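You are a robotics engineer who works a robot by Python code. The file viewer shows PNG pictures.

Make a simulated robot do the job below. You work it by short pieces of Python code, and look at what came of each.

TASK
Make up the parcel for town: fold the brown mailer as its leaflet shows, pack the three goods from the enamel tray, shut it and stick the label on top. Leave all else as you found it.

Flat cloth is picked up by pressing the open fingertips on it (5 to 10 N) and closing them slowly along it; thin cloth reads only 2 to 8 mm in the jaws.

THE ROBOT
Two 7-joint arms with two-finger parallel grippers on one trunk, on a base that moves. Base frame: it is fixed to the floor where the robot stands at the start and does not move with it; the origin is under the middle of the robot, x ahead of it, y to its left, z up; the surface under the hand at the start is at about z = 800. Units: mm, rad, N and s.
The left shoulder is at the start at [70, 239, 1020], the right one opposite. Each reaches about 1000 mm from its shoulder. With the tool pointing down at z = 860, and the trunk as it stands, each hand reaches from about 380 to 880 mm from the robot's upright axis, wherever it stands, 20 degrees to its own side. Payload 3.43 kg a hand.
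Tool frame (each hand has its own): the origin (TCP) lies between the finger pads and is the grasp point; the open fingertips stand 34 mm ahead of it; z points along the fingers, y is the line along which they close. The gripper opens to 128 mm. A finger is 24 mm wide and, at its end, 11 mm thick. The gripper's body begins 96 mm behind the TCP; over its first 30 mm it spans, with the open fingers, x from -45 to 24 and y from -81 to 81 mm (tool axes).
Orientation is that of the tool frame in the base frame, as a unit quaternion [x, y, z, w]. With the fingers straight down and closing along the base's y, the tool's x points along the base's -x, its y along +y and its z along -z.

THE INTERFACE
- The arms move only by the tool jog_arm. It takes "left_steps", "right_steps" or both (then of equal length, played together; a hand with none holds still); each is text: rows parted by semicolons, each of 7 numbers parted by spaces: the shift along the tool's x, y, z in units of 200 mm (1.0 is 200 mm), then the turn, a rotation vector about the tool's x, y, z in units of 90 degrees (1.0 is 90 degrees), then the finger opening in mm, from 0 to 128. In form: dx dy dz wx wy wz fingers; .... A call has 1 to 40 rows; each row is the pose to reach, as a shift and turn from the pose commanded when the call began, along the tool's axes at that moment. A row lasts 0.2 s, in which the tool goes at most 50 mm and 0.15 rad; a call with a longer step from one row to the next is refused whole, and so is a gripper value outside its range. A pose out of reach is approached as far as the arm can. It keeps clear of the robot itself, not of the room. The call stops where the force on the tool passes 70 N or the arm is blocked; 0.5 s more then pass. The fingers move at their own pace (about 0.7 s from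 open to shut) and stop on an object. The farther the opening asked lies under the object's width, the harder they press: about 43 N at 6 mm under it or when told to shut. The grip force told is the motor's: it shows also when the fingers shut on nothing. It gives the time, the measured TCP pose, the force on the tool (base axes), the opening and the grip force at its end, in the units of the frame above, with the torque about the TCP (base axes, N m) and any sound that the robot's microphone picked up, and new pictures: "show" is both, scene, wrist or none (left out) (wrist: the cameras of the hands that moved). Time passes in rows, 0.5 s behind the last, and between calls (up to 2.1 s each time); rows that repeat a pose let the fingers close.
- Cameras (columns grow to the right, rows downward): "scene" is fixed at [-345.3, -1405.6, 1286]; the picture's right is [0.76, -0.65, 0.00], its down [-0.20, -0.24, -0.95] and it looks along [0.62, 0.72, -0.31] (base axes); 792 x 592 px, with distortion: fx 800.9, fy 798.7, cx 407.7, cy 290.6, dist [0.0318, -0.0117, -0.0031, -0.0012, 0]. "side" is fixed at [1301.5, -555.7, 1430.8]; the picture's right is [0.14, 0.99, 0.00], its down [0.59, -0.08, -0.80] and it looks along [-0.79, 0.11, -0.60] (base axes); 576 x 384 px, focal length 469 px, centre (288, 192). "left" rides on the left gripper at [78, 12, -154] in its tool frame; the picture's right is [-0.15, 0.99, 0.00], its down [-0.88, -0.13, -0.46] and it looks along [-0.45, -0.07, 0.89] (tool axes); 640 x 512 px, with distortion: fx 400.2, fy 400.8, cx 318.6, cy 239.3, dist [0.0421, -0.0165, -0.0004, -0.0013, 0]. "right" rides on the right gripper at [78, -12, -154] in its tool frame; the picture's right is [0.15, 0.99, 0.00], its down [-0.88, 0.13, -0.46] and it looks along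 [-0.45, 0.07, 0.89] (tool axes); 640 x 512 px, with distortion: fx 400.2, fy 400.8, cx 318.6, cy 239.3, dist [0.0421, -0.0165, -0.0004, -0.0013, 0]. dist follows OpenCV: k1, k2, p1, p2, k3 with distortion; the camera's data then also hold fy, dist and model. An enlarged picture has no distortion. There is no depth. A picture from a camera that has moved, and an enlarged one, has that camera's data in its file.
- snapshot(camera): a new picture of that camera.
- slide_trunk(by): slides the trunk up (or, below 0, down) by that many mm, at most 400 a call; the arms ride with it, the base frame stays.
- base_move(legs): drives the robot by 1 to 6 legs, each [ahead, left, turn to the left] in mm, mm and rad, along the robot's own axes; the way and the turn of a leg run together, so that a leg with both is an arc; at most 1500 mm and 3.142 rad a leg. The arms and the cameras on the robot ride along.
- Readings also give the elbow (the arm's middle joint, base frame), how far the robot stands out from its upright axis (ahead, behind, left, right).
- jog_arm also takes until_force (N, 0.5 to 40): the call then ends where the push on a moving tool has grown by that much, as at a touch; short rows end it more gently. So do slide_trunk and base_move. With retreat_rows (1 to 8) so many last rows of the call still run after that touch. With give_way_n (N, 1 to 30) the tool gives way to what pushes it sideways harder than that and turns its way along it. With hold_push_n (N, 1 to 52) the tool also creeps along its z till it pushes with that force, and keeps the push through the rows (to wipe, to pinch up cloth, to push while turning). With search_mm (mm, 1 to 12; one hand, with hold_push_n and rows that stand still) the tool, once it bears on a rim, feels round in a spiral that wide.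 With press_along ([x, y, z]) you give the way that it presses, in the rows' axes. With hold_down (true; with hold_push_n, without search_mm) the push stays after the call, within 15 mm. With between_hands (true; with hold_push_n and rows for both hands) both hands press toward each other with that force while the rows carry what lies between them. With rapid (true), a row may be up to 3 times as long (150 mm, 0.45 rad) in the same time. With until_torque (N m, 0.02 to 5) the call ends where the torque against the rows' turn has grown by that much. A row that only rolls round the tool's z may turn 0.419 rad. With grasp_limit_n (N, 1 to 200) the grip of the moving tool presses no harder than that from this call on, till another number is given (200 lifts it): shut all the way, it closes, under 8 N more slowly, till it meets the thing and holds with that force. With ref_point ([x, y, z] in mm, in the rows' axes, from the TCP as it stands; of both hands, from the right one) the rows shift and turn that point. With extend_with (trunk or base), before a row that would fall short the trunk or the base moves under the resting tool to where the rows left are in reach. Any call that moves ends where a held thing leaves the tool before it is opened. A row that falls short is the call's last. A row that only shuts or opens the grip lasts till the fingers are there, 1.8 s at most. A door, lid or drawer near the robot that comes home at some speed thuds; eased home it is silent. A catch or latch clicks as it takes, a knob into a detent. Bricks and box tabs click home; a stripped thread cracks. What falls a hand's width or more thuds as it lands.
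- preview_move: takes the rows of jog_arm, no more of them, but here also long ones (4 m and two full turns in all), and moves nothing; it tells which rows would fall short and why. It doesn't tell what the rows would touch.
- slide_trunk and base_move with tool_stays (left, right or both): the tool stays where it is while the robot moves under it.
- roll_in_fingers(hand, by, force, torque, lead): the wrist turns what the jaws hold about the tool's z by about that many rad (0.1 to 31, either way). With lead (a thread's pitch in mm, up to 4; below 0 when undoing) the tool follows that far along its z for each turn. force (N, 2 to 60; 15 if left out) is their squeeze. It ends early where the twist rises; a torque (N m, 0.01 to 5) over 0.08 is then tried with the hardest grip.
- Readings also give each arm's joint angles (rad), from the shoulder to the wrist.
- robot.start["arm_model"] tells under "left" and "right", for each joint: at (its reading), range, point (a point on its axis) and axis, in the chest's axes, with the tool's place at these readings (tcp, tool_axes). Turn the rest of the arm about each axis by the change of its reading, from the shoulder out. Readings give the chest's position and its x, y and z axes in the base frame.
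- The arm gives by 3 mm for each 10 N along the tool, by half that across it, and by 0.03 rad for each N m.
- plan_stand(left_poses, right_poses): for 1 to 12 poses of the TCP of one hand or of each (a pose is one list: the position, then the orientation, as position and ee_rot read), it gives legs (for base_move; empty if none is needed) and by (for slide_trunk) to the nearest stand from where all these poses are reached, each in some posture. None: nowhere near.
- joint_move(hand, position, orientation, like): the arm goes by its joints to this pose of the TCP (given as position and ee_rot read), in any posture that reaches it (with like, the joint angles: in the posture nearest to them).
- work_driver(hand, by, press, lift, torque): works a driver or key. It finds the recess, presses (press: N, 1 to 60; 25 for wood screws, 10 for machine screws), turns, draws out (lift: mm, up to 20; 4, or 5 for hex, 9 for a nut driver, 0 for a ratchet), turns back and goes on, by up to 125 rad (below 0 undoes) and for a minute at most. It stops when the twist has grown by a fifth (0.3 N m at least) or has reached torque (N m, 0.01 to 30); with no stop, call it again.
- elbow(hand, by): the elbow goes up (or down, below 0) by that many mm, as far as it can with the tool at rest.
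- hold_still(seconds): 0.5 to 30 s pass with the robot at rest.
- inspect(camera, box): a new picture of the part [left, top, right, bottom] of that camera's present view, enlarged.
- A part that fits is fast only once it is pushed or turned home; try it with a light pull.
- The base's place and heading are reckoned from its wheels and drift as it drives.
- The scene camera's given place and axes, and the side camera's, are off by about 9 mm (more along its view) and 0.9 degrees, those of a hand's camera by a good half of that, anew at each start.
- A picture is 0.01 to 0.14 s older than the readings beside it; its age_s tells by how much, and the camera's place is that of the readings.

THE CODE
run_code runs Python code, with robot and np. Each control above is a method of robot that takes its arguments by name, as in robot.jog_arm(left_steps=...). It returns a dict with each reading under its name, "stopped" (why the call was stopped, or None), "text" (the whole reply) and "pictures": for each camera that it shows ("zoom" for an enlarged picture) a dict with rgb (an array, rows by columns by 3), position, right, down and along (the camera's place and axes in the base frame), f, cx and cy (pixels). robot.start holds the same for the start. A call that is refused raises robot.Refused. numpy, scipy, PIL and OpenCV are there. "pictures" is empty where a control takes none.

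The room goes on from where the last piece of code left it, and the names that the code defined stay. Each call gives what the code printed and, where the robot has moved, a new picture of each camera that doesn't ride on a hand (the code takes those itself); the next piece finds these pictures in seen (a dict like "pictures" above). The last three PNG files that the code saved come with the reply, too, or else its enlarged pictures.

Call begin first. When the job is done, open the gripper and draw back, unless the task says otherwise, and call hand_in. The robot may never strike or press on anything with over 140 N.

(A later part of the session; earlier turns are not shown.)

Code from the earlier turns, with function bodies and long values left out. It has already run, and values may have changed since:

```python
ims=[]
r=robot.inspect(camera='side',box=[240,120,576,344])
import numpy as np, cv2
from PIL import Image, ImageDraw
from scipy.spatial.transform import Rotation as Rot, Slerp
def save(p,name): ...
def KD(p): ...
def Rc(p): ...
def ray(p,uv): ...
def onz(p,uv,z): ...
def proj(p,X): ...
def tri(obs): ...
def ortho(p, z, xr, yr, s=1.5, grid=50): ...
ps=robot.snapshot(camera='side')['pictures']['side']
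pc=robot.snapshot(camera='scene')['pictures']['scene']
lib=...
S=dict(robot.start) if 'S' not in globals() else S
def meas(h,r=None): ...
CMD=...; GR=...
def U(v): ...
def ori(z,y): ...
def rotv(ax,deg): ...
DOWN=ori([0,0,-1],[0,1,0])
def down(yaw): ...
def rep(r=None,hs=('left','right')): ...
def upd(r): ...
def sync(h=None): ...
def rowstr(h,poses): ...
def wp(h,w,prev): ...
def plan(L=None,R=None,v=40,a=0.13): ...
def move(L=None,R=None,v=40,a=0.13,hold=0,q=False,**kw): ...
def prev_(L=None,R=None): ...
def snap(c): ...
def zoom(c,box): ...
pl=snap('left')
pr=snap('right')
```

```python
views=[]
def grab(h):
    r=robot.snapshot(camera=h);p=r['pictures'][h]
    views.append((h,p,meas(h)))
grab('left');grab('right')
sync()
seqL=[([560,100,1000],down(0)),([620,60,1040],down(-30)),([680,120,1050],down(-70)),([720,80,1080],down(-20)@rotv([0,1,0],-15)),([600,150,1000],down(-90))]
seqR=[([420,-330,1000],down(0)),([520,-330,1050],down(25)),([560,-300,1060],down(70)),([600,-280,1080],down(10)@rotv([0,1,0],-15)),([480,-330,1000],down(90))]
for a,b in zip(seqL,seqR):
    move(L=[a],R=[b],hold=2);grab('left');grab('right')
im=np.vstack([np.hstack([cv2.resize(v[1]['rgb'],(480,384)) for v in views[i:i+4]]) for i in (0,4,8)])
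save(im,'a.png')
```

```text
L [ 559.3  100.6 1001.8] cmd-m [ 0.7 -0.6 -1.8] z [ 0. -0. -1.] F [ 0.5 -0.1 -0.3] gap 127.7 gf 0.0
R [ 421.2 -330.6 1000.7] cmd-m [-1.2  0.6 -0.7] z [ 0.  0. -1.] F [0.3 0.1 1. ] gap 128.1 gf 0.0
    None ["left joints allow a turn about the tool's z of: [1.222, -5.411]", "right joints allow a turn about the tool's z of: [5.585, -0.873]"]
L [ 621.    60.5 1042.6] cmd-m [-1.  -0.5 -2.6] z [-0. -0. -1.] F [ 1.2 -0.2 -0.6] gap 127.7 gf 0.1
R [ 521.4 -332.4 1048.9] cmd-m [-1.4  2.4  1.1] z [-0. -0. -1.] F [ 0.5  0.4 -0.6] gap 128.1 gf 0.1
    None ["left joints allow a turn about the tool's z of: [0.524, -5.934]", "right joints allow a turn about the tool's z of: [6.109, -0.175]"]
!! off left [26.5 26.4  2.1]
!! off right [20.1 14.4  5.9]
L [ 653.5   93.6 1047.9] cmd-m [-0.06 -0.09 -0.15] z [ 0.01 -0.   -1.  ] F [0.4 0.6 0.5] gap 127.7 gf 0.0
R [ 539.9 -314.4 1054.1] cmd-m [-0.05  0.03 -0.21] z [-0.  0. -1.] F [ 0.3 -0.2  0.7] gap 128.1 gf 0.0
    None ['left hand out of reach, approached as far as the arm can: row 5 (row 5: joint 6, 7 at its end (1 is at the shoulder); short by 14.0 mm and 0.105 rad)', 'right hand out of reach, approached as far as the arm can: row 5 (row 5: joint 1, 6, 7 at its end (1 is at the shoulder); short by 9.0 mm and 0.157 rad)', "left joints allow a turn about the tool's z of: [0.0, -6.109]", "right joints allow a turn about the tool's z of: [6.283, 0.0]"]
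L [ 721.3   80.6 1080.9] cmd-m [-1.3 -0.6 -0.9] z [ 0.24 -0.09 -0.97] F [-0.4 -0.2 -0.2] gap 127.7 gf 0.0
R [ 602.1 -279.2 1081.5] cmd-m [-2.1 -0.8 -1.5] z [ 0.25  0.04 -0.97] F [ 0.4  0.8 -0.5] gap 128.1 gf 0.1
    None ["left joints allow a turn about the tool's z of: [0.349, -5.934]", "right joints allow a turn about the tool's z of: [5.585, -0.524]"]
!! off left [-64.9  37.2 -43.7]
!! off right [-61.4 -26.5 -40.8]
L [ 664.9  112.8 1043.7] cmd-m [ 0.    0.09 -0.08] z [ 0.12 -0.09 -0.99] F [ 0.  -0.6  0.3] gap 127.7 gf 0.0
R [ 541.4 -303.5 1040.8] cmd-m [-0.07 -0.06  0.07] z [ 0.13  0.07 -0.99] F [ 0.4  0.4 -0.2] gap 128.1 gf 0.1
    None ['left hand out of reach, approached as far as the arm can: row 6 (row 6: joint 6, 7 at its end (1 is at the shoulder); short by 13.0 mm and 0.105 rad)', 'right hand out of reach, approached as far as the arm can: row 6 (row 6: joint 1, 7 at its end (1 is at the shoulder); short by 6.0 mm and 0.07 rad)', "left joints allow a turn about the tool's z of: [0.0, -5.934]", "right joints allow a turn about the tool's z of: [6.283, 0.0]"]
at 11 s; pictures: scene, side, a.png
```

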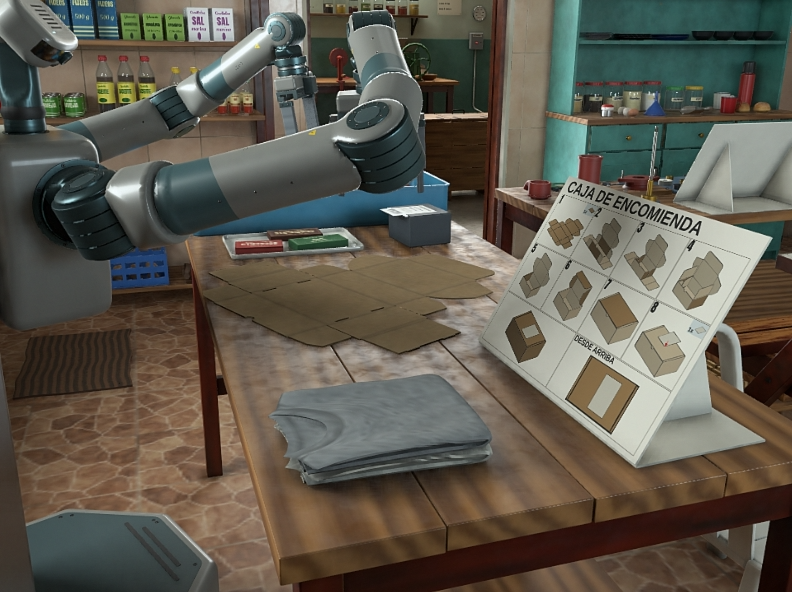

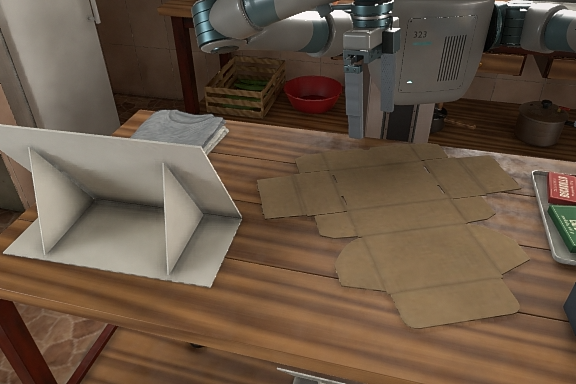

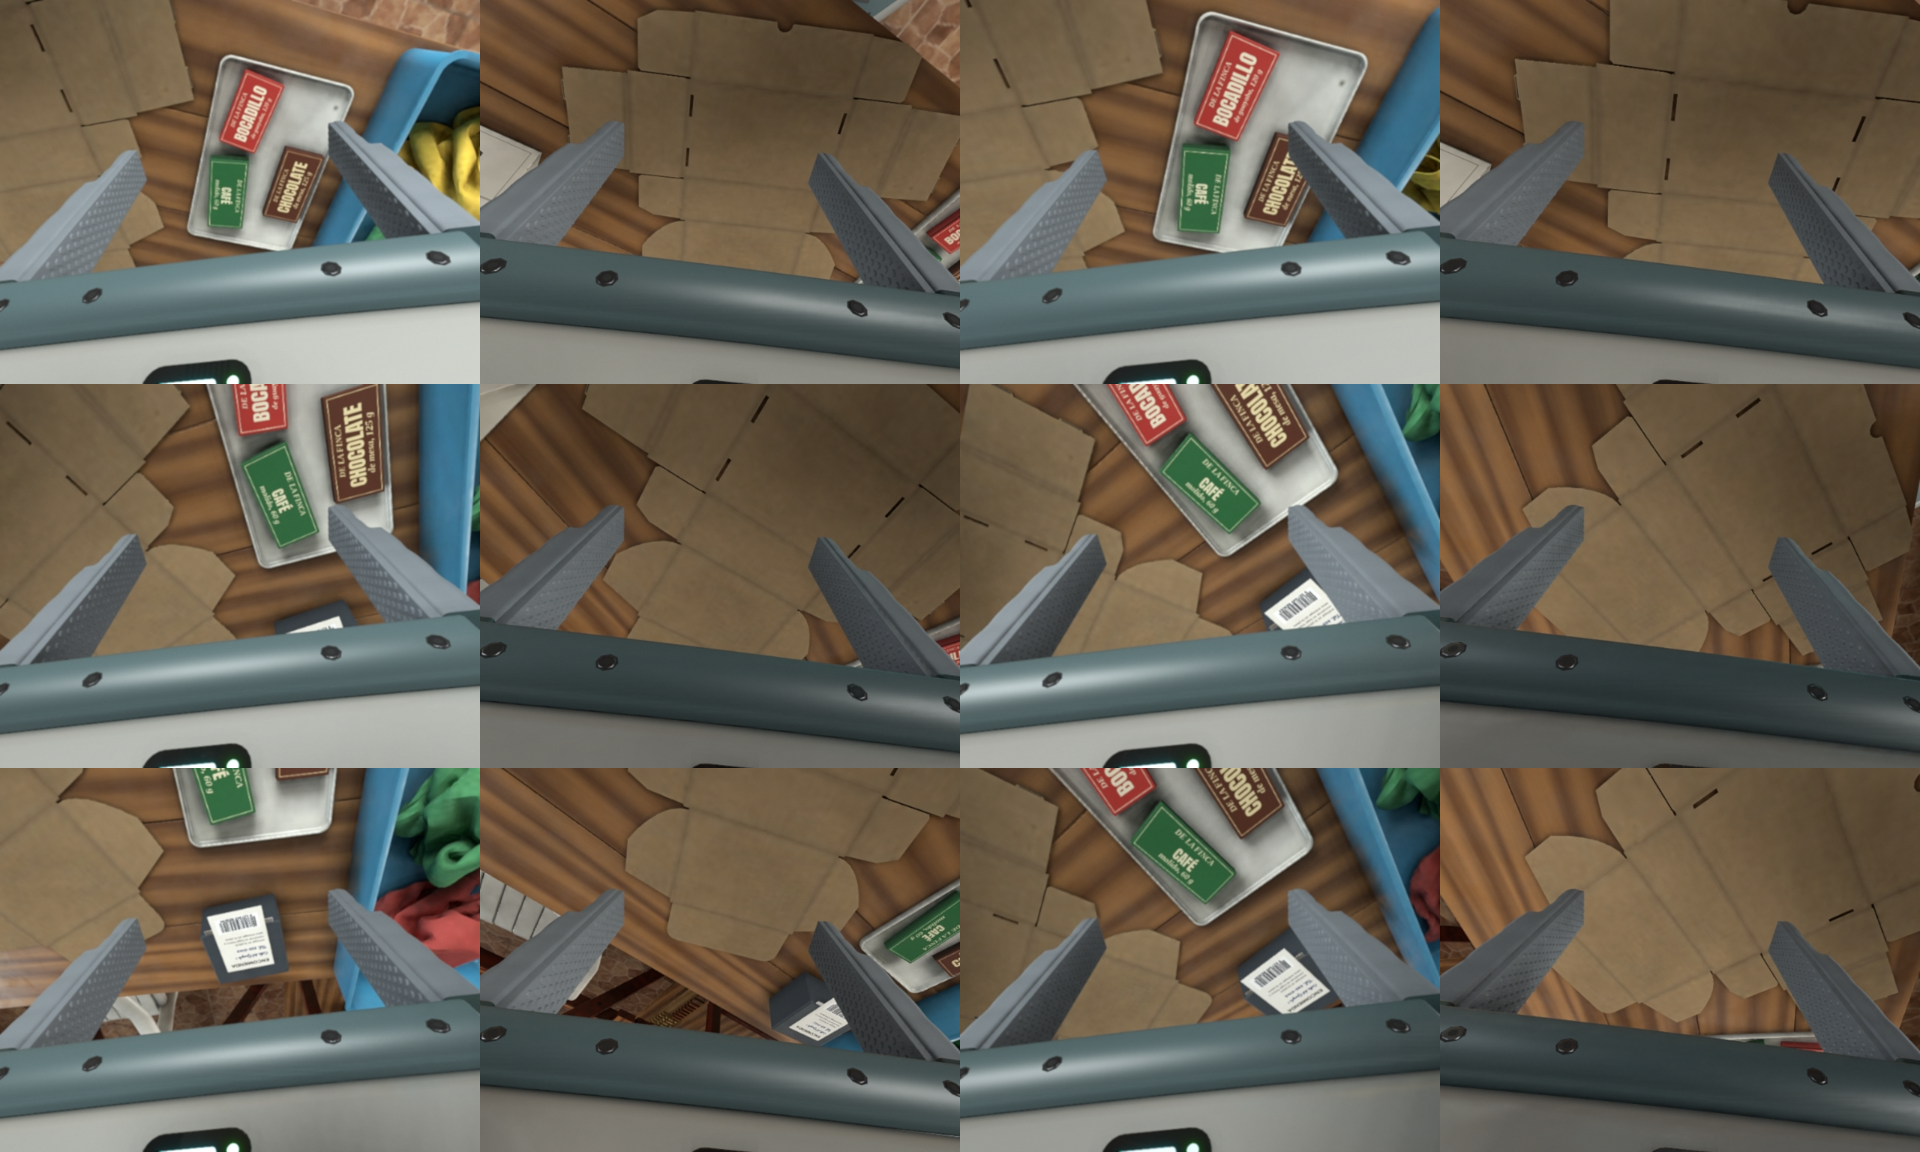

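```python
from scipy.optimize import least_squares
def gmask(h):
    m=np.full((512,640),255,np.uint8)
    if h=='left':
        for poly in ([(0,365),(105,240),(165,190),(190,192),(203,242),(135,360),(510,310),(432,210),(430,155),(460,152),(530,190),(640,285),(640,512),(0,512)],):
            cv2.fillPoly(m,[np.array(poly)],0)
    else:
        cv2.fillPoly(m,[np.array([(0,270),(110,185),(175,153),(200,158),(200,215),(115,322),(500,372),(430,245),(445,195),(470,197),(530,250),(640,385),(640,512),(0,512)])],0)
    return m
XR=(200,1000);YR=(-650,400);sc=1.2
orts=[]
allv=[(h,p,m) for h,p,m in views]
for h,p,m in allv:
    o=ortho(p,803,XR,YR,sc,0)
    q=dict(p);q['rgb']=gmask(h);mk=ortho(q,803,XR,YR,sc,0)
    orts.append((cv2.cvtColor(o,cv2.COLOR_RGB2GRAY).astype(np.float32),cv2.erode((mk>250).astype(np.uint8),np.ones((41,41)))))
def o2w(u,v): return np.array([XR[1]-v/sc,YR[1]-u/sc,803.])
tracks=[]
for i,(g,mk) in enumerate(orts):
    gs=cv2.GaussianBlur(g,(0,0),1.5)
    cs=cv2.goodFeaturesToTrack(gs,60,0.01,25,mask=mk,blockSize=11)
    for c in cs[:,0].astype(int):
        u,v=c;w=18
        if min(u,v)<70 or u>g.shape[1]-70 or v>g.shape[0]-70: continue
        T=gs[v-w:v+w+1,u-w:u+w+1];tr=[(i,proj(allv[i][1],o2w(u,v))[0])]
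        for j,(g2,mk2) in enumerate(orts):
            if j==i or not mk2[v,u]: continue
            s=26
            Wn=cv2.GaussianBlur(g2[v-w-s:v+w+s+1,u-w-s:u+w+s+1],(0,0),1.5)
            res=cv2.matchTemplate(Wn,T,cv2.TM_CCOEFF_NORMED);_,mx,_,(a,b)=cv2.minMaxLoc(res)
            if mx<0.93 or a in(0,2*s) or b in(0,2*s): continue
            dx=0.5*(res[b,a-1]-res[b,a+1])/(res[b,a-1]-2*mx+res[b,a+1]);dy=0.5*(res[b-1,a]-res[b+1,a])/(res[b-1,a]-2*mx+res[b+1,a])
            uu,vv=u+a-s+dx,v+b-s+dy
            if mk2[int(vv),int(uu)]: tr.append((j,proj(allv[j][1],o2w(uu,vv))[0]))
        if len(tr)>=3: tracks.append(tr)
print(len(tracks),sum(len(t) for t in tracks))
def corr(p,c):
    q=dict(p);R=Rc(p)
    q['position']=np.array(p['position'])+R.T@c[:3]
    R2=Rot.from_rotvec(c[3:]/1000).as_matrix()@R
    q['right'],q['down'],q['along']=R2
    return q
nrm=[[cv2.undistortPoints(np.array([[uv]],float),*KD(allv[j][1]))[0,0] for j,uv in t] for t in tracks]
ti=np.concatenate([[k]*len(t) for k,t in enumerate(tracks)]);vi=np.concatenate([[j for j,_ in t] for t in tracks]);nn=np.concatenate(nrm);nn=np.c_[nn,np.ones(len(nn))]
def resid(x,ret=False):
    cams=[corr(corr(p,x[:6] if h=='left' else x[6:12]),x[12+6*k:18+6*k]) for k,(h,p,m) in enumerate(allv)]
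    O=np.array([c['position'] for c in cams])[vi];RR=np.array([Rc(c) for c in cams])[vi]
    V=np.einsum('nij,ni->nj',RR,nn);V/=np.linalg.norm(V,axis=1)[:,None]
    M=np.eye(3)-V[:,:,None]*V[:,None,:]
    A=np.zeros((len(tracks),3,3));b=np.zeros((len(tracks),3));np.add.at(A,ti,M);np.add.at(b,ti,np.einsum('nij,nj->ni',M,O))
    X=np.linalg.solve(A,b[...,None])[...,0]
    c=np.einsum('nij,nj->ni',RR,X[ti]-O);e=(c[:,:2]/c[:,2:]-nn[:,:2])*400
    if ret: return X,e
    return np.r_[e.ravel()/0.7,x[:12]/np.array([3,3,3,6,6,6]*2),x[12:]/np.array([.5,.5,.5,1.,1.,1.]*len(allv))]
sol=least_squares(resid,np.zeros(12+6*len(allv)),loss='soft_l1')
X,e=resid(sol.x,True);print(sol.x[:12].reshape(2,6));print(sol.x[12:].reshape(-1,6));print(np.median(np.abs(e)))
sel=(X[:,1]<20)&(X[:,0]<860)&(X[:,2]>780);print(np.percentile(X[sel,2],[10,25,50,75,90]))
```

```text
345 1647
[[ 6.9   2.82 -4.28  2.67  4.13 -1.12]
 [ 0.77  1.65 -0.41  0.2   4.12  8.96]]
[[ 0.06  0.44 -0.3   0.59  0.08  0.88]
 [ 0.49 -0.34  1.02 -0.97 -0.85  1.01]
 [ 0.47 -0.41 -0.04  0.15 -0.45  0.12]
 [-0.1   0.24 -0.61  0.4  -0.01 -0.26]
 [ 0.04  0.22  1.3  -0.34  0.94 -1.85]
 [-0.57  0.26  0.5   0.29  1.14 -0.26]
 [-1.22  0.59 -1.28  0.37  0.5  -1.33]
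 [-0.09  0.07 -0.14  0.15 -0.13 -0.07]
 [-0.02 -1.96  0.77 -0.42 -0.46  1.46]
 [-0.05 -0.01  0.06 -0.    1.02 -0.96]
 [ 0.12 -0.05 -0.21 -0.23 -0.3   0.04]
 [ 0.34 -0.2  -0.49 -0.1  -0.72  0.95]]
0.11924553516911227
[800.68 801.15 801.59 802.27 803.06]
at 11 s; pictures: none, as the robot has not moved
```

```python
CAL={'left':sol.x[:6].copy(),'right':sol.x[6:12].copy(),'side':np.zeros(6),'scene':np.zeros(6)}
def snap(c): return corr(robot.snapshot(camera=c)['pictures'][c],CAL[c])
def zoom(c,box): return corr(robot.inspect(camera=c,box=[int(b) for b in box])['pictures']['zoom'],CAL[c])
cams=[corr(corr(p,CAL[h]),sol.x[12+6*k:18+6*k]) for k,(h,p,m) in enumerate(allv)]
def mosaic(z,xr,yr,s,idx=None):
    acc=0;ws=0
    for k,((h,p,m),c) in enumerate(zip(allv,cams)):
        if idx and k not in idx: continue
        o=ortho(c,z,xr,yr,s,0).astype(float);q=dict(c);q['rgb']=gmask(h);mk=(ortho(q,z,xr,yr,s,0)>250).astype(np.uint8)
        w=np.minimum(cv2.distanceTransform(np.pad(mk,1),cv2.DIST_L2,3)[1:-1,1:-1],60)**2
        acc=acc+o*w[...,None];ws=ws+w
    return (acc/(ws[...,None]+1e-6)).astype(np.uint8)
M0=mosaic(802,(270,900),(-550,100),2)
def gridon(im,xr,yr,s,grid=50):
    I=Image.fromarray(im);D=ImageDraw.Draw(I)
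    for x in range(int(np.ceil(xr[0]/grid)*grid),int(xr[1]),grid):
        D.text((2,(xr[1]-x)*s-5),str(x),fill=(255,255,0))
        for y in range(int(np.ceil(yr[0]/grid)*grid),int(yr[1]),grid):
            u=(yr[1]-y)*s;v=(xr[1]-x)*s
            D.line([u-3,v,u+3,v],fill=(0,255,255));D.line([u,v-3,u,v+3],fill=(0,255,255))
    for y in range(int(np.ceil(yr[0]/grid)*grid),int(yr[1]),grid): D.text(((yr[1]-y)*s-10,2),str(y),fill=(255,255,0))
    return np.array(I)
save(gridon(np.clip(M0*1.6,0,255).astype(np.uint8),(270,900),(-550,100),2),'a.png')
save(zoom('scene',[300,290,470,365]),'b.png')
save(zoom('scene',[195,250,345,340]),'c.png')
```

```text
at 11 s; pictures: a.png, b.png, c.png
```

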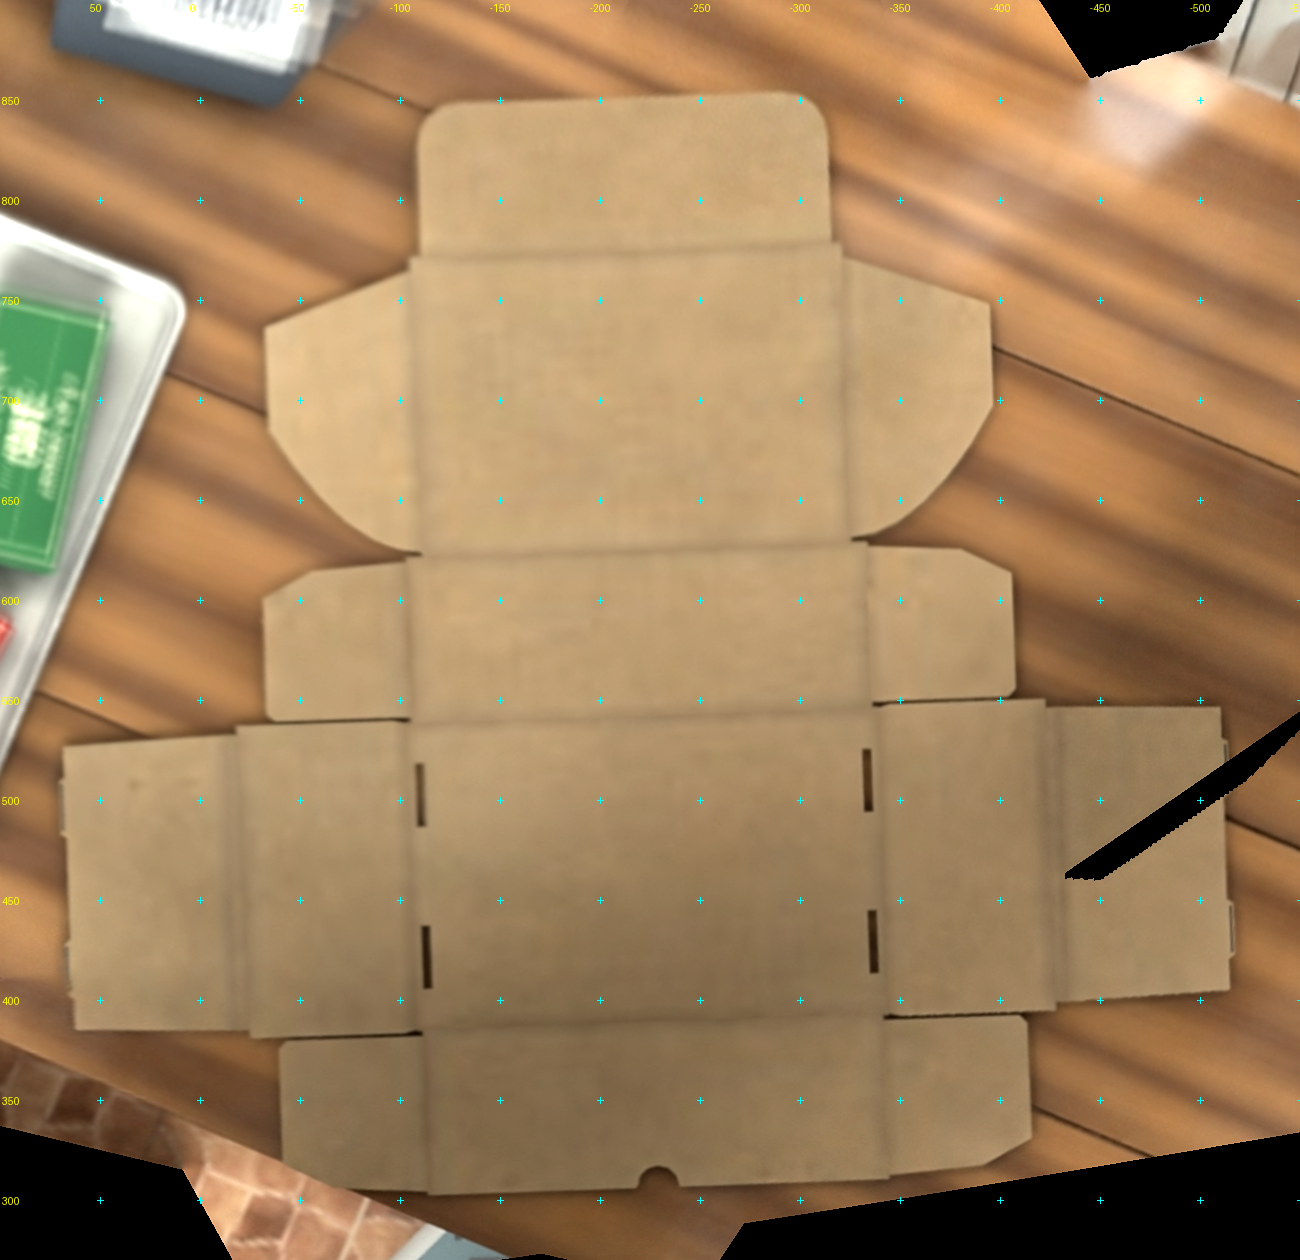

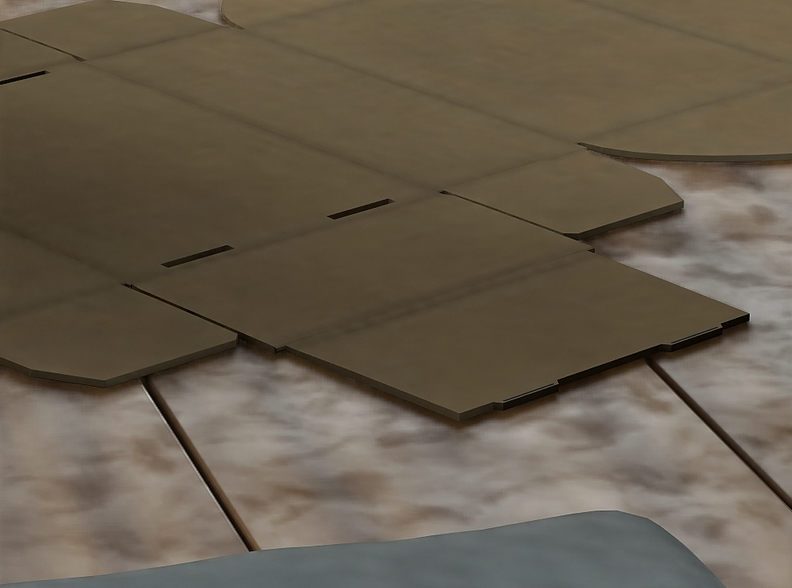

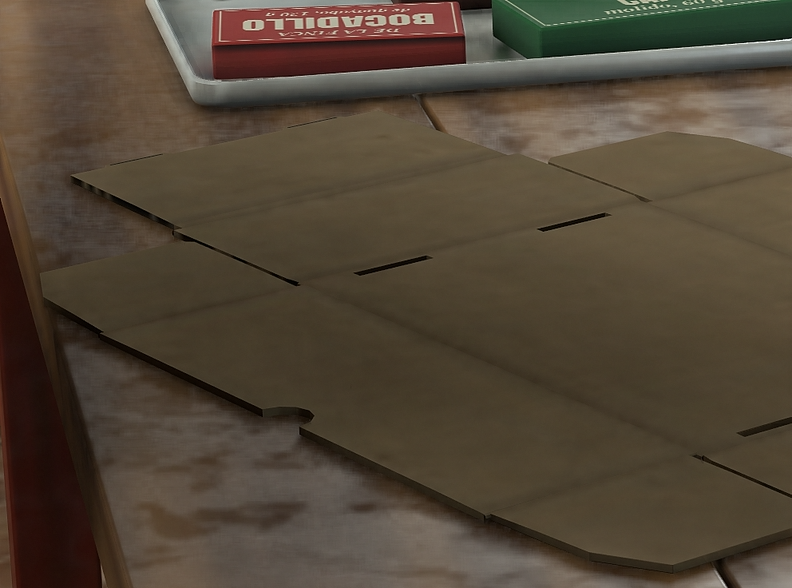

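```python
pc=snap('scene');ps=snap('side')
print('leaflet top far',tri([(pc,(571,178)),(ps,(204,148))]))
print('leaflet bottom far',tri([(pc,(480,343)),(ps,(242,218))]))
print('top right', onz(pc,(771,237),1050), 'bottom right',onz(pc,(636,467),800))
print('table near corner',onz(pc,(280,558),800),'edge',onz(pc,(186,230),800))
lib=r'''
AM=robot.start['arm_model']
def fk(h,q):
    m=AM[h];R=np.eye(3);t=np.zeros(3);P=[];A=[]
    for i in range(7):
        p=R@np.array(m['point'][i])+t;a=R@U(m['axis'][i]);P.append(p);A.append(a)
        Ri=Rot.from_rotvec(a*(q[i]-m['at'][i])).as_matrix();R=Ri@R;t=Ri@(t-p)+p
    return R@np.array(m['tcp'])+t,R@np.array(m['tool_axes']).T,np.array(P),np.array(A)
def chest(): return np.array(S['chest position']),np.array(S['chest axes']).T
def ik(h,p,R,q0,ch=None,it=120):
    c,C=ch or chest();p=C.T@(np.array(p)-c);R=C.T@R;q=np.array(q0,float);rg=np.array(AM[h]['range']);mid=rg.mean(1);hw=(rg[:,1]-rg[:,0])/2
    for k in range(it):
        x,Rx,P,A=fk(h,q);e=np.r_[(p-x)/300,Rot.from_matrix(R@Rx.T).as_rotvec()]
        J=np.vstack([np.cross(A,x-P).T/300,A.T]);Ji=J.T@np.linalg.inv(J@J.T+1e-3*np.eye(6))
        g=-0.15*((q-mid)/hw)**7 if k<it-10 else np.zeros(7)
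        dq=Ji@e+(np.eye(7)-Ji@J)@g;dq*=min(1,0.4/(np.abs(dq).max()+1e-9));q=np.clip(q+dq,rg[:,0],rg[:,1])
    x,Rx,P,A=fk(h,q)
    return q,np.linalg.norm(p-x)+300*Rot.from_matrix(R@Rx.T).magnitude(),np.min(np.minimum(q-rg[:,0],rg[:,1]-q)),C@P[3]+c
def Q(h): return np.array(S[h+'_joint angles'])
def flip(q):
    q=np.array(q,float);q[4]-=np.sign(q[4])*np.pi;q[5]*=-1;q[6]-=np.sign(q[6])*np.pi;return q
def jm(h,p,R,like=None):
    kw={} if like is None else {'like':[float(v) for v in like]}
    r=upd(robot.joint_move(hand=h,position=[float(v) for v in p],orientation=[float(v) for v in Rot.from_matrix(R).as_quat()],**kw))
    CMD[h]=(np.array(p,float),R);rep(r,[h]);print(Q(h));return r
'''
open('lib3.py','w').write(lib);exec(lib)
for h in('left','right'):
    c,C=chest();x,Rx,P,A=fk(h,Q(h));print(C@x+c-meas(h)[0],Q(h))
ch=(np.array([-85,0,1220.]),np.eye(3))
for h,s in(('left',1),('right',-1)):
  q0=np.array([1.758, 0.192, -1.264, 1.702, -1.335, 1.88, -1.567]) if s>0 else np.array([0.065, 2.03, 0.304, 2.07, -0.993, 1.646, -2.566])
  for yaw in(0,-45,-90,-135,180,90):
    for f in(0,1):
        q,e,m,el=ik(h,[466,s*60,840],rotv([1,0,0],-s*20)@down(s*yaw),flip(q0) if f else q0,ch)
        print(h,yaw,f,q,round(e,1),round(m,2),el)
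```

```text
leaflet top far (array([ 685.95, -600.12, 1060.79]), [3.0507501105822503, 3.050750110582309])
leaflet bottom far (array([ 540.  , -549.95,  797.7 ]), [2.982459739387815, 2.9824597393878687])
top right [ 586.27 -980.54 1050.  ] bottom right [ 393.42 -951.62  800.  ]
table near corner [ -12.32 -827.12  800.  ] edge [519.86 471.5  800.  ]
[-3.53  1.73  3.26] [ 1.72  0.38 -1.07  1.41 -1.58  2.   -2.99]
[-3.19  2.26  1.96] [-1.16  2.2   1.74  1.87 -1.25  1.83 -3.  ]
left 0 0 [ 1.23  0.59 -1.54  1.84 -1.77  1.16 -1.9 ] 0.0 0.67 [ 335.81  450.89 1096.73]
left 0 1 [ 1.17  0.58 -1.45  1.84  1.34 -1.23  1.22] 0.0 0.67 [ 329.06  449.67 1077.07]
left -45 0 [ 1.36  0.58 -1.72  1.84 -1.71  1.03 -2.66] 0.0 0.34 [ 348.71  448.75 1137.55]
left -45 1 [ 1.17  0.58 -1.46  1.84  1.34 -1.23  0.44] 0.0 0.67 [ 329.27  449.75 1077.68]
left -90 0 [ 1.58  0.52 -2.04  1.85 -1.59  0.78 -3.  ] 126.1 0.0 [ 368.45  428.1  1211.08]
left -90 1 [ 1.18  0.58 -1.47  1.84  1.34 -1.22 -0.35] 0.0 0.67 [ 330.01  449.95 1079.8 ]
left -135 0 [ 1.6   0.51 -2.07  1.85 -1.58  0.76 -3.  ] 360.9 0.0 [ 369.91  425.27 1217.66]
left -135 1 [ 1.19  0.58 -1.48  1.84  1.35 -1.21 -1.13] 0.0 0.67 [ 331.21  450.22 1083.25]
left 180 0 [ 1.61  0.51 -2.08  1.85 -1.58  0.75 -3.  ] 596.4 0.0 [ 370.26  424.54 1219.68]
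left 180 1 [ 1.22  0.59 -1.53  1.84  1.36 -1.18 -1.91] 0.0 0.67 [ 334.72  450.81 1093.53]
left 90 0 [ 1.22  0.59 -1.53  1.84 -1.78  1.17 -0.33] 0.0 0.67 [ 334.89  450.75 1093.9 ]
left 90 1 [ 0.86  0.49 -1.01  1.84  1.16 -1.56  2.68] 0.0 0.32 [290.46 417.79 979.18]
right 0 0 [-1.15  2.57  0.74  1.9  -1.42  0.45 -1.86] 214.6 0.0 [ 330.24 -452.22 1351.46]
right 0 1 [-1.15  2.57  0.74  1.9   1.72 -0.45  1.28] 214.6 0.0 [ 330.24 -452.22 1351.45]
right -45 0 [-1.15  2.57  0.74  1.9  -1.42  0.45 -2.64] 214.7 0.0 [ 330.24 -452.2  1351.49]
right -45 1 [-1.15  2.57  0.74  1.9   1.72 -0.45  0.5 ] 214.6 0.0 [ 330.24 -452.22 1351.45]
right -90 0 [-1.15  2.57  0.86  1.91 -1.44  0.53 -3.  ] 320.1 0.0 [ 330.45 -449.9  1354.65]
right -90 1 [-1.15  2.57  0.74  1.9   1.72 -0.45 -0.29] 214.6 0.0 [ 330.24 -452.22 1351.45]
right -135 0 [-1.15  2.46  1.17  1.96 -1.37  0.68 -3.  ] 648.6 0.0 [ 307.69 -483.8  1353.98]
right -135 1 [-1.15  2.57  0.74  1.9   1.72 -0.45 -1.07] 214.6 0.0 [ 330.24 -452.22 1351.45]
right 180 0 [-1.15  2.25  1.67  2.17 -1.17  0.85 -3.  ] 1025.4 0.0 [ 249.97 -549.15 1345.63]
right 180 1 [-1.15  2.57  0.74  1.9   1.72 -0.45 -1.86] 214.6 0.0 [ 330.24 -452.22 1351.46]
right 90 0 [-1.15  2.57  0.74  1.9  -1.42  0.45 -0.29] 214.6 0.0 [ 330.24 -452.22 1351.46]
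right 90 1 [-1.15  2.57  0.74  1.9   1.73 -0.45  2.85] 214.4 0.0 [ 330.23 -452.28 1351.38]
at 11 s; pictures: none, as the robot has not moved
```

```python
upd(robot.slide_trunk(by=230));sync();rep()
move(L=[([500,200,1230],down(0))],R=[([480,-260,1230],down(0))])
qL=np.array([1.18,0.58,-1.47,1.84,1.34,-1.22,-0.35])
best=[]
for s5 in(1,-1):
  for s7 in(-2,0,2):
    q,e,m,el=ik('right',[480,-230,1200],rotv([1,0,0],15)@down(70),[1.18,0.58,1.47,1.84,1.34*s5,1.22*s5,s7]);print(q,round(e,1),round(m,2),el)
print(ik('left',[480,230,1200],rotv([1,0,0],-15)@down(-70),qL))
```

```text
L [ 664.2  112.8 1273.3] cmd-m [0. 0. 0.] z [ 0.12 -0.08 -0.99] F [0.4 1.1 0.3] gap 127.7 gf 0.0
R [ 541.3 -301.7 1269.3] cmd-m [0. 0. 0.] z [ 0.13  0.07 -0.99] F [-0.4 -0.7  0.1] gap 128.1 gf 0.1
L [ 499.1  200.5 1231.9] cmd-m [ 0.9 -0.5 -1.9] z [-0.01 -0.   -1.  ] F [-0.8  0.3 -0.3] gap 127.7 gf 0.0
R [ 481.9 -261.4 1230.5] cmd-m [-1.9  1.4 -0.5] z [-0.  0. -1.] F [-0.1 -0.8  0. ] gap 128.1 gf 0.0
    None ["left joints allow a turn about the tool's z of: [1.222, -5.236]", "right joints allow a turn about the tool's z of: [5.411, -1.047]"]
[ 2.68 -0.4   2.57  2.08  0.9   1.18  0.97] 6.1 0.0 [ 274.08  -86.89 1597.4 ]
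[ 2.68 -0.4   2.57  2.08  0.9   1.18  0.97] 6.1 0.0 [ 274.08  -86.89 1597.4 ]
[ 2.68 -0.4   2.57  2.08  0.9   1.18  0.97] 6.1 0.0 [ 274.08  -86.89 1597.4 ]
[ 2.68 -0.4   2.57  2.08 -2.24 -1.18 -2.17] 6.1 0.0 [ 274.18  -86.89 1597.35]
[ 1.57 -0.4   0.99  2.07 -2.02 -2.01  3.  ] 296.5 0.0 [ 475.54  -96.02 1268.18]
[ 1.57 -0.4   0.99  2.07 -2.02 -2.01  3.  ] 296.5 0.0 [ 475.54  -96.02 1268.18]
(array([ 1.98,  0.98, -1.56,  2.08,  2.05, -1.52, -0.07]), np.float64(1.4467552040168927e-12), np.float64(0.4296162130410357), array([ 315.51,  577.46, 1354.64]))
at 17 s; pictures: scene, side
```

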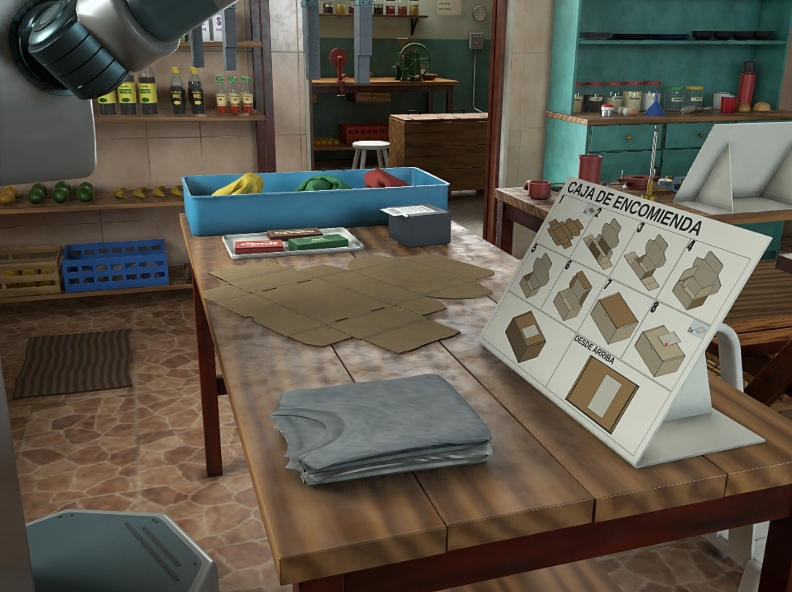

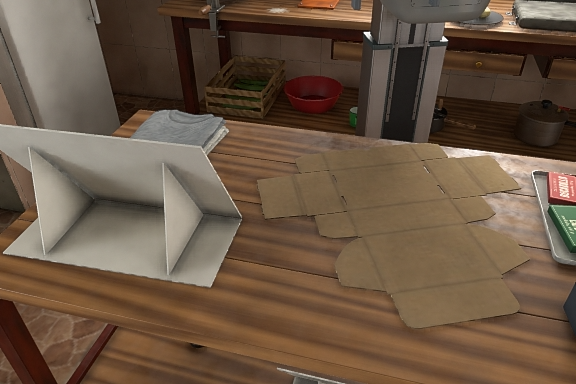

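```python
upd(robot.base_move(legs=[[-85,-240,0]]));sync();rep();print(S['robot x, y, heading'],S['chest position'],S['stands out'])
for h,s in(('left',1),('right',-1)):
    p=[450,-241+s*260,1170];R=rotv([1,0,0],-s*15)@down(-s*70)
    q,e,m,el=ik(h,p,R,qL);print(h,q,e,m,el,Q(h))
    # path check by joints
    c,C=chest()
    for t in np.linspace(0,1,6):
        x,Rx,P,A=fk(h,Q(h)*(1-t)+q*t);print('  ',C@x+c,C@P[3]+c)
```

```text
L [ 412.2  -45.3 1233.2] cmd-m [0. 0. 0.] z [-0.01 -0.   -1.  ] F [0.  0.9 0.7] gap 127.7 gf 0.0
R [ 393.2 -506.2 1231.4] cmd-m [0. 0. 0.] z [-0.  0. -1.] F [ 0.4 -0.4 -0.5] gap 128.1 gf 0.0
[-86.5, -241.8, -0.002] [-82.9, -244.2, 1249.9] [549.0, 299.0, 576.0, 626.0]
left [ 1.9   0.98 -1.6   1.93  1.98 -1.52 -0.25] 4.3213616330262356e-13 0.48790533852318485 [ 236.29  334.51 1334.41] [ 2.    0.75 -1.5   1.98 -1.13  1.76 -1.86]
   [ 409.89  -43.5  1234.16] [ 290.16  263.63 1391.07]
   [ 346.36 -190.76 1314.54] [ 281.34  279.09 1379.35]
   [ 425.82 -229.81 1459.12] [ 271.52  293.94 1367.76]
   [ 584.44 -154.24 1453.09] [ 260.72  308.15 1356.38]
   [ 612.22  -53.28 1286.71] [ 248.96  321.69 1345.24]
   [ 450.01   19.   1169.95] [ 236.29  334.51 1334.41]
right [ 1.89  0.97 -1.6   1.93  1.98 -1.52 -0.24] 3.69897678645384e-13 0.4915940900156215 [ 237.65 -817.68 1335.24] [-0.82  2.27  1.23  2.04 -1.04  1.59 -2.04]
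   [ 390.25 -504.24 1232.89] [ 210.79 -789.07 1446.6 ]
   [ 386.88 -493.08 1344.36] [  63.19 -860.43 1437.29]
   [ 459.54 -624.12 1474.49] [  -7.08 -902.6  1337.05]
   [ 561.45 -738.72 1389.71] [  37.53 -907.95 1238.35]
   [ 594.64 -602.98 1223.33] [ 151.05 -876.97 1230.11]
   [ 450.02 -501.   1169.95] [ 237.65 -817.68 1335.24]
at 20 s; pictures: scene, side
```

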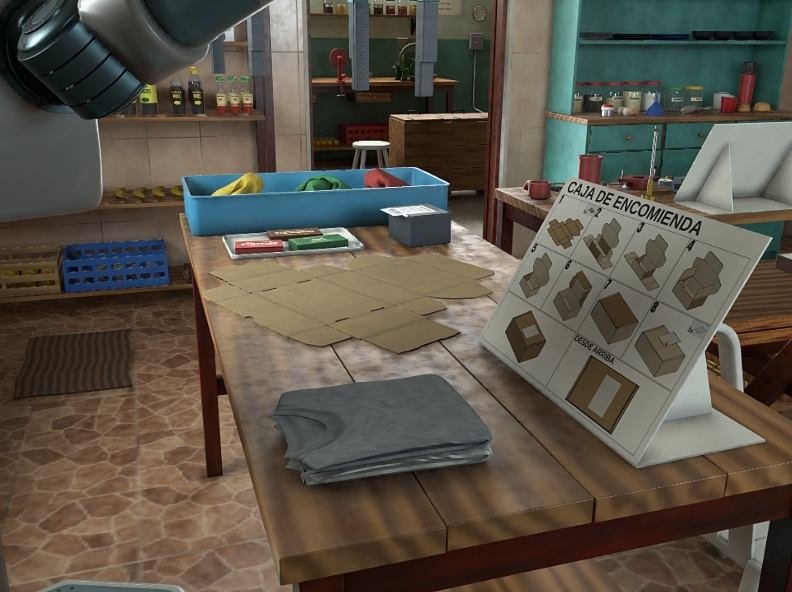

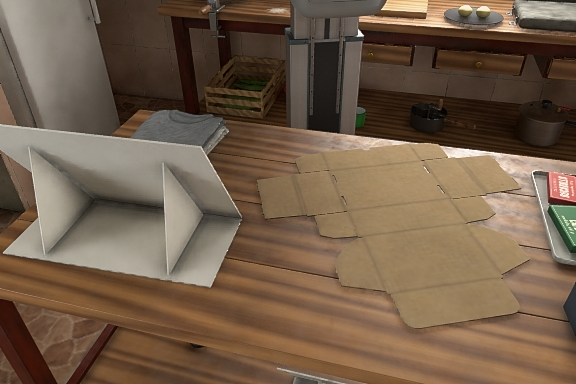

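```python
for h,s in(('left',1),('right',-1)):
    p=[450,-241+s*260,1200];R=rotv([1,0,0],-s*15)@down(-s*70)
    q,e,m,el=ik(h,p,R,qL)
    try: jm(h,p,R,q)
    except robot.Refused as ex: print(h,ex)
```

```text
L [ 451.3   18.8 1200.5] cmd-m [-1.3  0.2 -0.5] z [ 0.   -0.26 -0.97] F [ 0.2  0.2 -0.3] gap 127.7 gf 0.1
[ 1.93  0.97 -1.56  1.91  2.01 -1.57 -0.24]
R [ 449.5 -502.8 1199.9] cmd-m [0.5 1.8 0.1] z [ 0.    0.26 -0.97] F [-0.2 -0.4  0.6] gap 128.1 gf 0.1
[ 1.9   0.96 -1.52  1.91  2.   -1.58 -0.23]
at 36 s; pictures: scene, side
```

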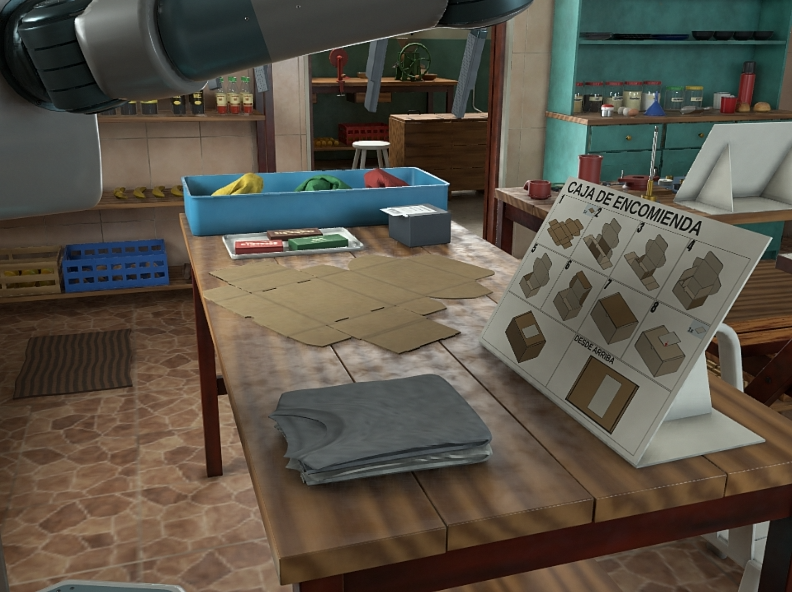

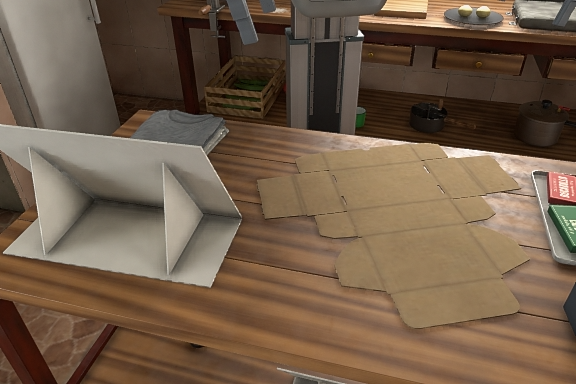

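```python
lib=r'''
BX={'o':np.array([465.6,-223.3,799.]),'yaw':2.0}
def RB(): return rotv([0,0,1],BX['yaw'])
def B(X,Y=None,Z=None):
    v=np.array(X if Y is None else [X,Y,Z],float);return BX['o']+v@RB().T
def Bi(p): return (np.array(p,float)-BX['o'])@RB()
def orthoB(p,Z,xr,yr,s):
    H=int((xr[1]-xr[0])*s);W=int((yr[1]-yr[0])*s);vv,uu=np.mgrid[0:H,0:W]
    X=B(np.stack([xr[1]-vv/s,yr[1]-uu/s,np.full(vv.shape,Z,float)],-1).reshape(-1,3))
    uv=proj(p,X).reshape(H,W,2).astype(np.float32)
    return cv2.remap(p['rgb'],uv[...,0],uv[...,1],cv2.INTER_CUBIC)
'''
open('lib4.py','w').write(lib);exec(lib)
def mosaicB(Z,xr,yr,s):
    acc=0;ws=0
    for k,((h,p,m),c) in enumerate(zip(allv,cams)):
        o=orthoB(c,Z,xr,yr,s).astype(float);q=dict(c);q['rgb']=gmask(h);mk=(orthoB(q,Z,xr,yr,s)>250).astype(np.uint8)
        w=np.minimum(cv2.distanceTransform(np.pad(mk,1),cv2.DIST_L2,3)[1:-1,1:-1],60)**2
        acc=acc+o*w[...,None];ws=ws+w
    return (acc/(ws[...,None]+1e-6)).astype(np.uint8)
MB=mosaicB(3,(-200,400),(-320,320),2)
g=MB.astype(float).mean(2)
from scipy.signal import find_peaks
from scipy.ndimage import gaussian_filter1d as gf
def prof(v,f):
    d=gf(v,12)-gf(v,1.5);pk,pr_=find_peaks(d,height=0.8);print([(f(k),round(d[k],1)) for k in pk])
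prof(g[:,640-160:640+160].mean(1),lambda k:400-k/2)
for X0,X1 in((-20,20),(30,50),(-150,-90),(90,150),(190,270)):
    prof(g[(400-X1)*2:(400-X0)*2].mean(0),lambda k:320-k/2)
save(gridon(np.clip(MB*1.6,0,255).astype(np.uint8),(-200,400),(-320,320),2),'a.png')
move(L=[(B(0,150,220),RB()@down(-90))],R=[(B(0,-150,220),RB()@down(90))],hold=1)
pl=snap('left');pr=snap('right');save(np.hstack([pl['rgb'],pr['rgb']]),'b.png')
```

```text
[(np.float64(388.5), np.float64(10.7)), (np.float64(308.5), np.float64(5.1)), (np.float64(159.0), np.float64(5.8)), (np.float64(76.0), np.float64(4.8)), (np.float64(-75.5), np.float64(4.2)), (np.float64(-160.5), np.float64(14.3)), (np.float64(-179.0), np.float64(2.6))]
[(np.float64(291.5), np.float64(19.2)), (np.float64(209.5), np.float64(2.3)), (np.float64(201.5), np.float64(3.0)), (np.float64(118.5), np.float64(4.1)), (np.float64(-117.5), np.float64(4.1)), (np.float64(-200.0), np.float64(1.9)), (np.float64(-226.5), np.float64(3.3)), (np.float64(-250.0), np.float64(1.0)), (np.float64(-255.0), np.float64(2.4)), (np.float64(-259.0), np.float64(1.4)), (np.float64(-261.0), np.float64(1.0)), (np.float64(-291.0), np.float64(18.2))]
[(np.float64(293.5), np.float64(13.3)), (np.float64(273.0), np.float64(1.1)), (np.float64(237.0), np.float64(1.0)), (np.float64(208.0), np.float64(2.1)), (np.float64(202.0), np.float64(3.5)), (np.float64(112.0), np.float64(31.9)), (np.float64(-12.0), np.float64(1.0)), (np.float64(-111.5), np.float64(35.9)), (np.float64(-150.5), np.float64(0.8)), (np.float64(-199.5), np.float64(3.8)), (np.float64(-208.0), np.float64(2.8)), (np.float64(-241.0), np.float64(1.0)), (np.float64(-243.5), np.float64(1.1)), (np.float64(-291.5), np.float64(7.6)), (np.float64(-294.0), np.float64(9.3)), (np.float64(-298.5), np.float64(6.1)), (np.float64(-301.0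), np.float64(6.7)), (np.float64(-304.0), np.float64(4.8))]
[(np.float64(319.5), np.float64(1.6)), (np.float64(293.0), np.float64(1.7)), (np.float64(285.0), np.float64(2.0)), (np.float64(238.0), np.float64(3.4)), (np.float64(189.0), np.float64(9.9)), (np.float64(114.5), np.float64(4.5)), (np.float64(-114.5), np.float64(3.2)), (np.float64(-189.0), np.float64(15.3))]
[(np.float64(315.5), np.float64(3.2)), (np.float64(289.0), np.float64(2.7)), (np.float64(281.5), np.float64(3.6)), (np.float64(189.5), np.float64(14.1)), (np.float64(115.0), np.float64(6.4)), (np.float64(-114.0), np.float64(4.7)), (np.float64(-189.0), np.float64(20.0))]
[(np.float64(313.5), np.float64(6.9)), (np.float64(296.0), np.float64(1.4)), (np.float64(289.0), np.float64(2.6)), (np.float64(285.0), np.float64(1.9)), (np.float64(276.5), np.float64(4.4)), (np.float64(227.0), np.float64(4.2)), (np.float64(184.0), np.float64(10.8)), (np.float64(107.0), np.float64(4.5)), (np.float64(-107.0), np.float64(4.8)), (np.float64(-183.0), np.float64(14.5))]
L [ 459.5  -74.3 1018. ] cmd-m [0.87 0.91 1.  ] z [-0.01 -0.   -1.  ] F [ 0.   0.2 -0.7] gap 127.7 gf 0.1
R [ 470.7 -375.2 1020.3] cmd-m [ 0.13  1.99 -1.3 ] z [ 0. -0. -1.] F [ 0.2  0.2 -0.1] gap 128.1 gf 0.0
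    None ["left joints allow a turn about the tool's z of: [2.618, -3.142]", "right joints allow a turn about the tool's z of: [3.316, -2.618]"]
at 38 s; pictures: scene, side, a.png, b.png
```

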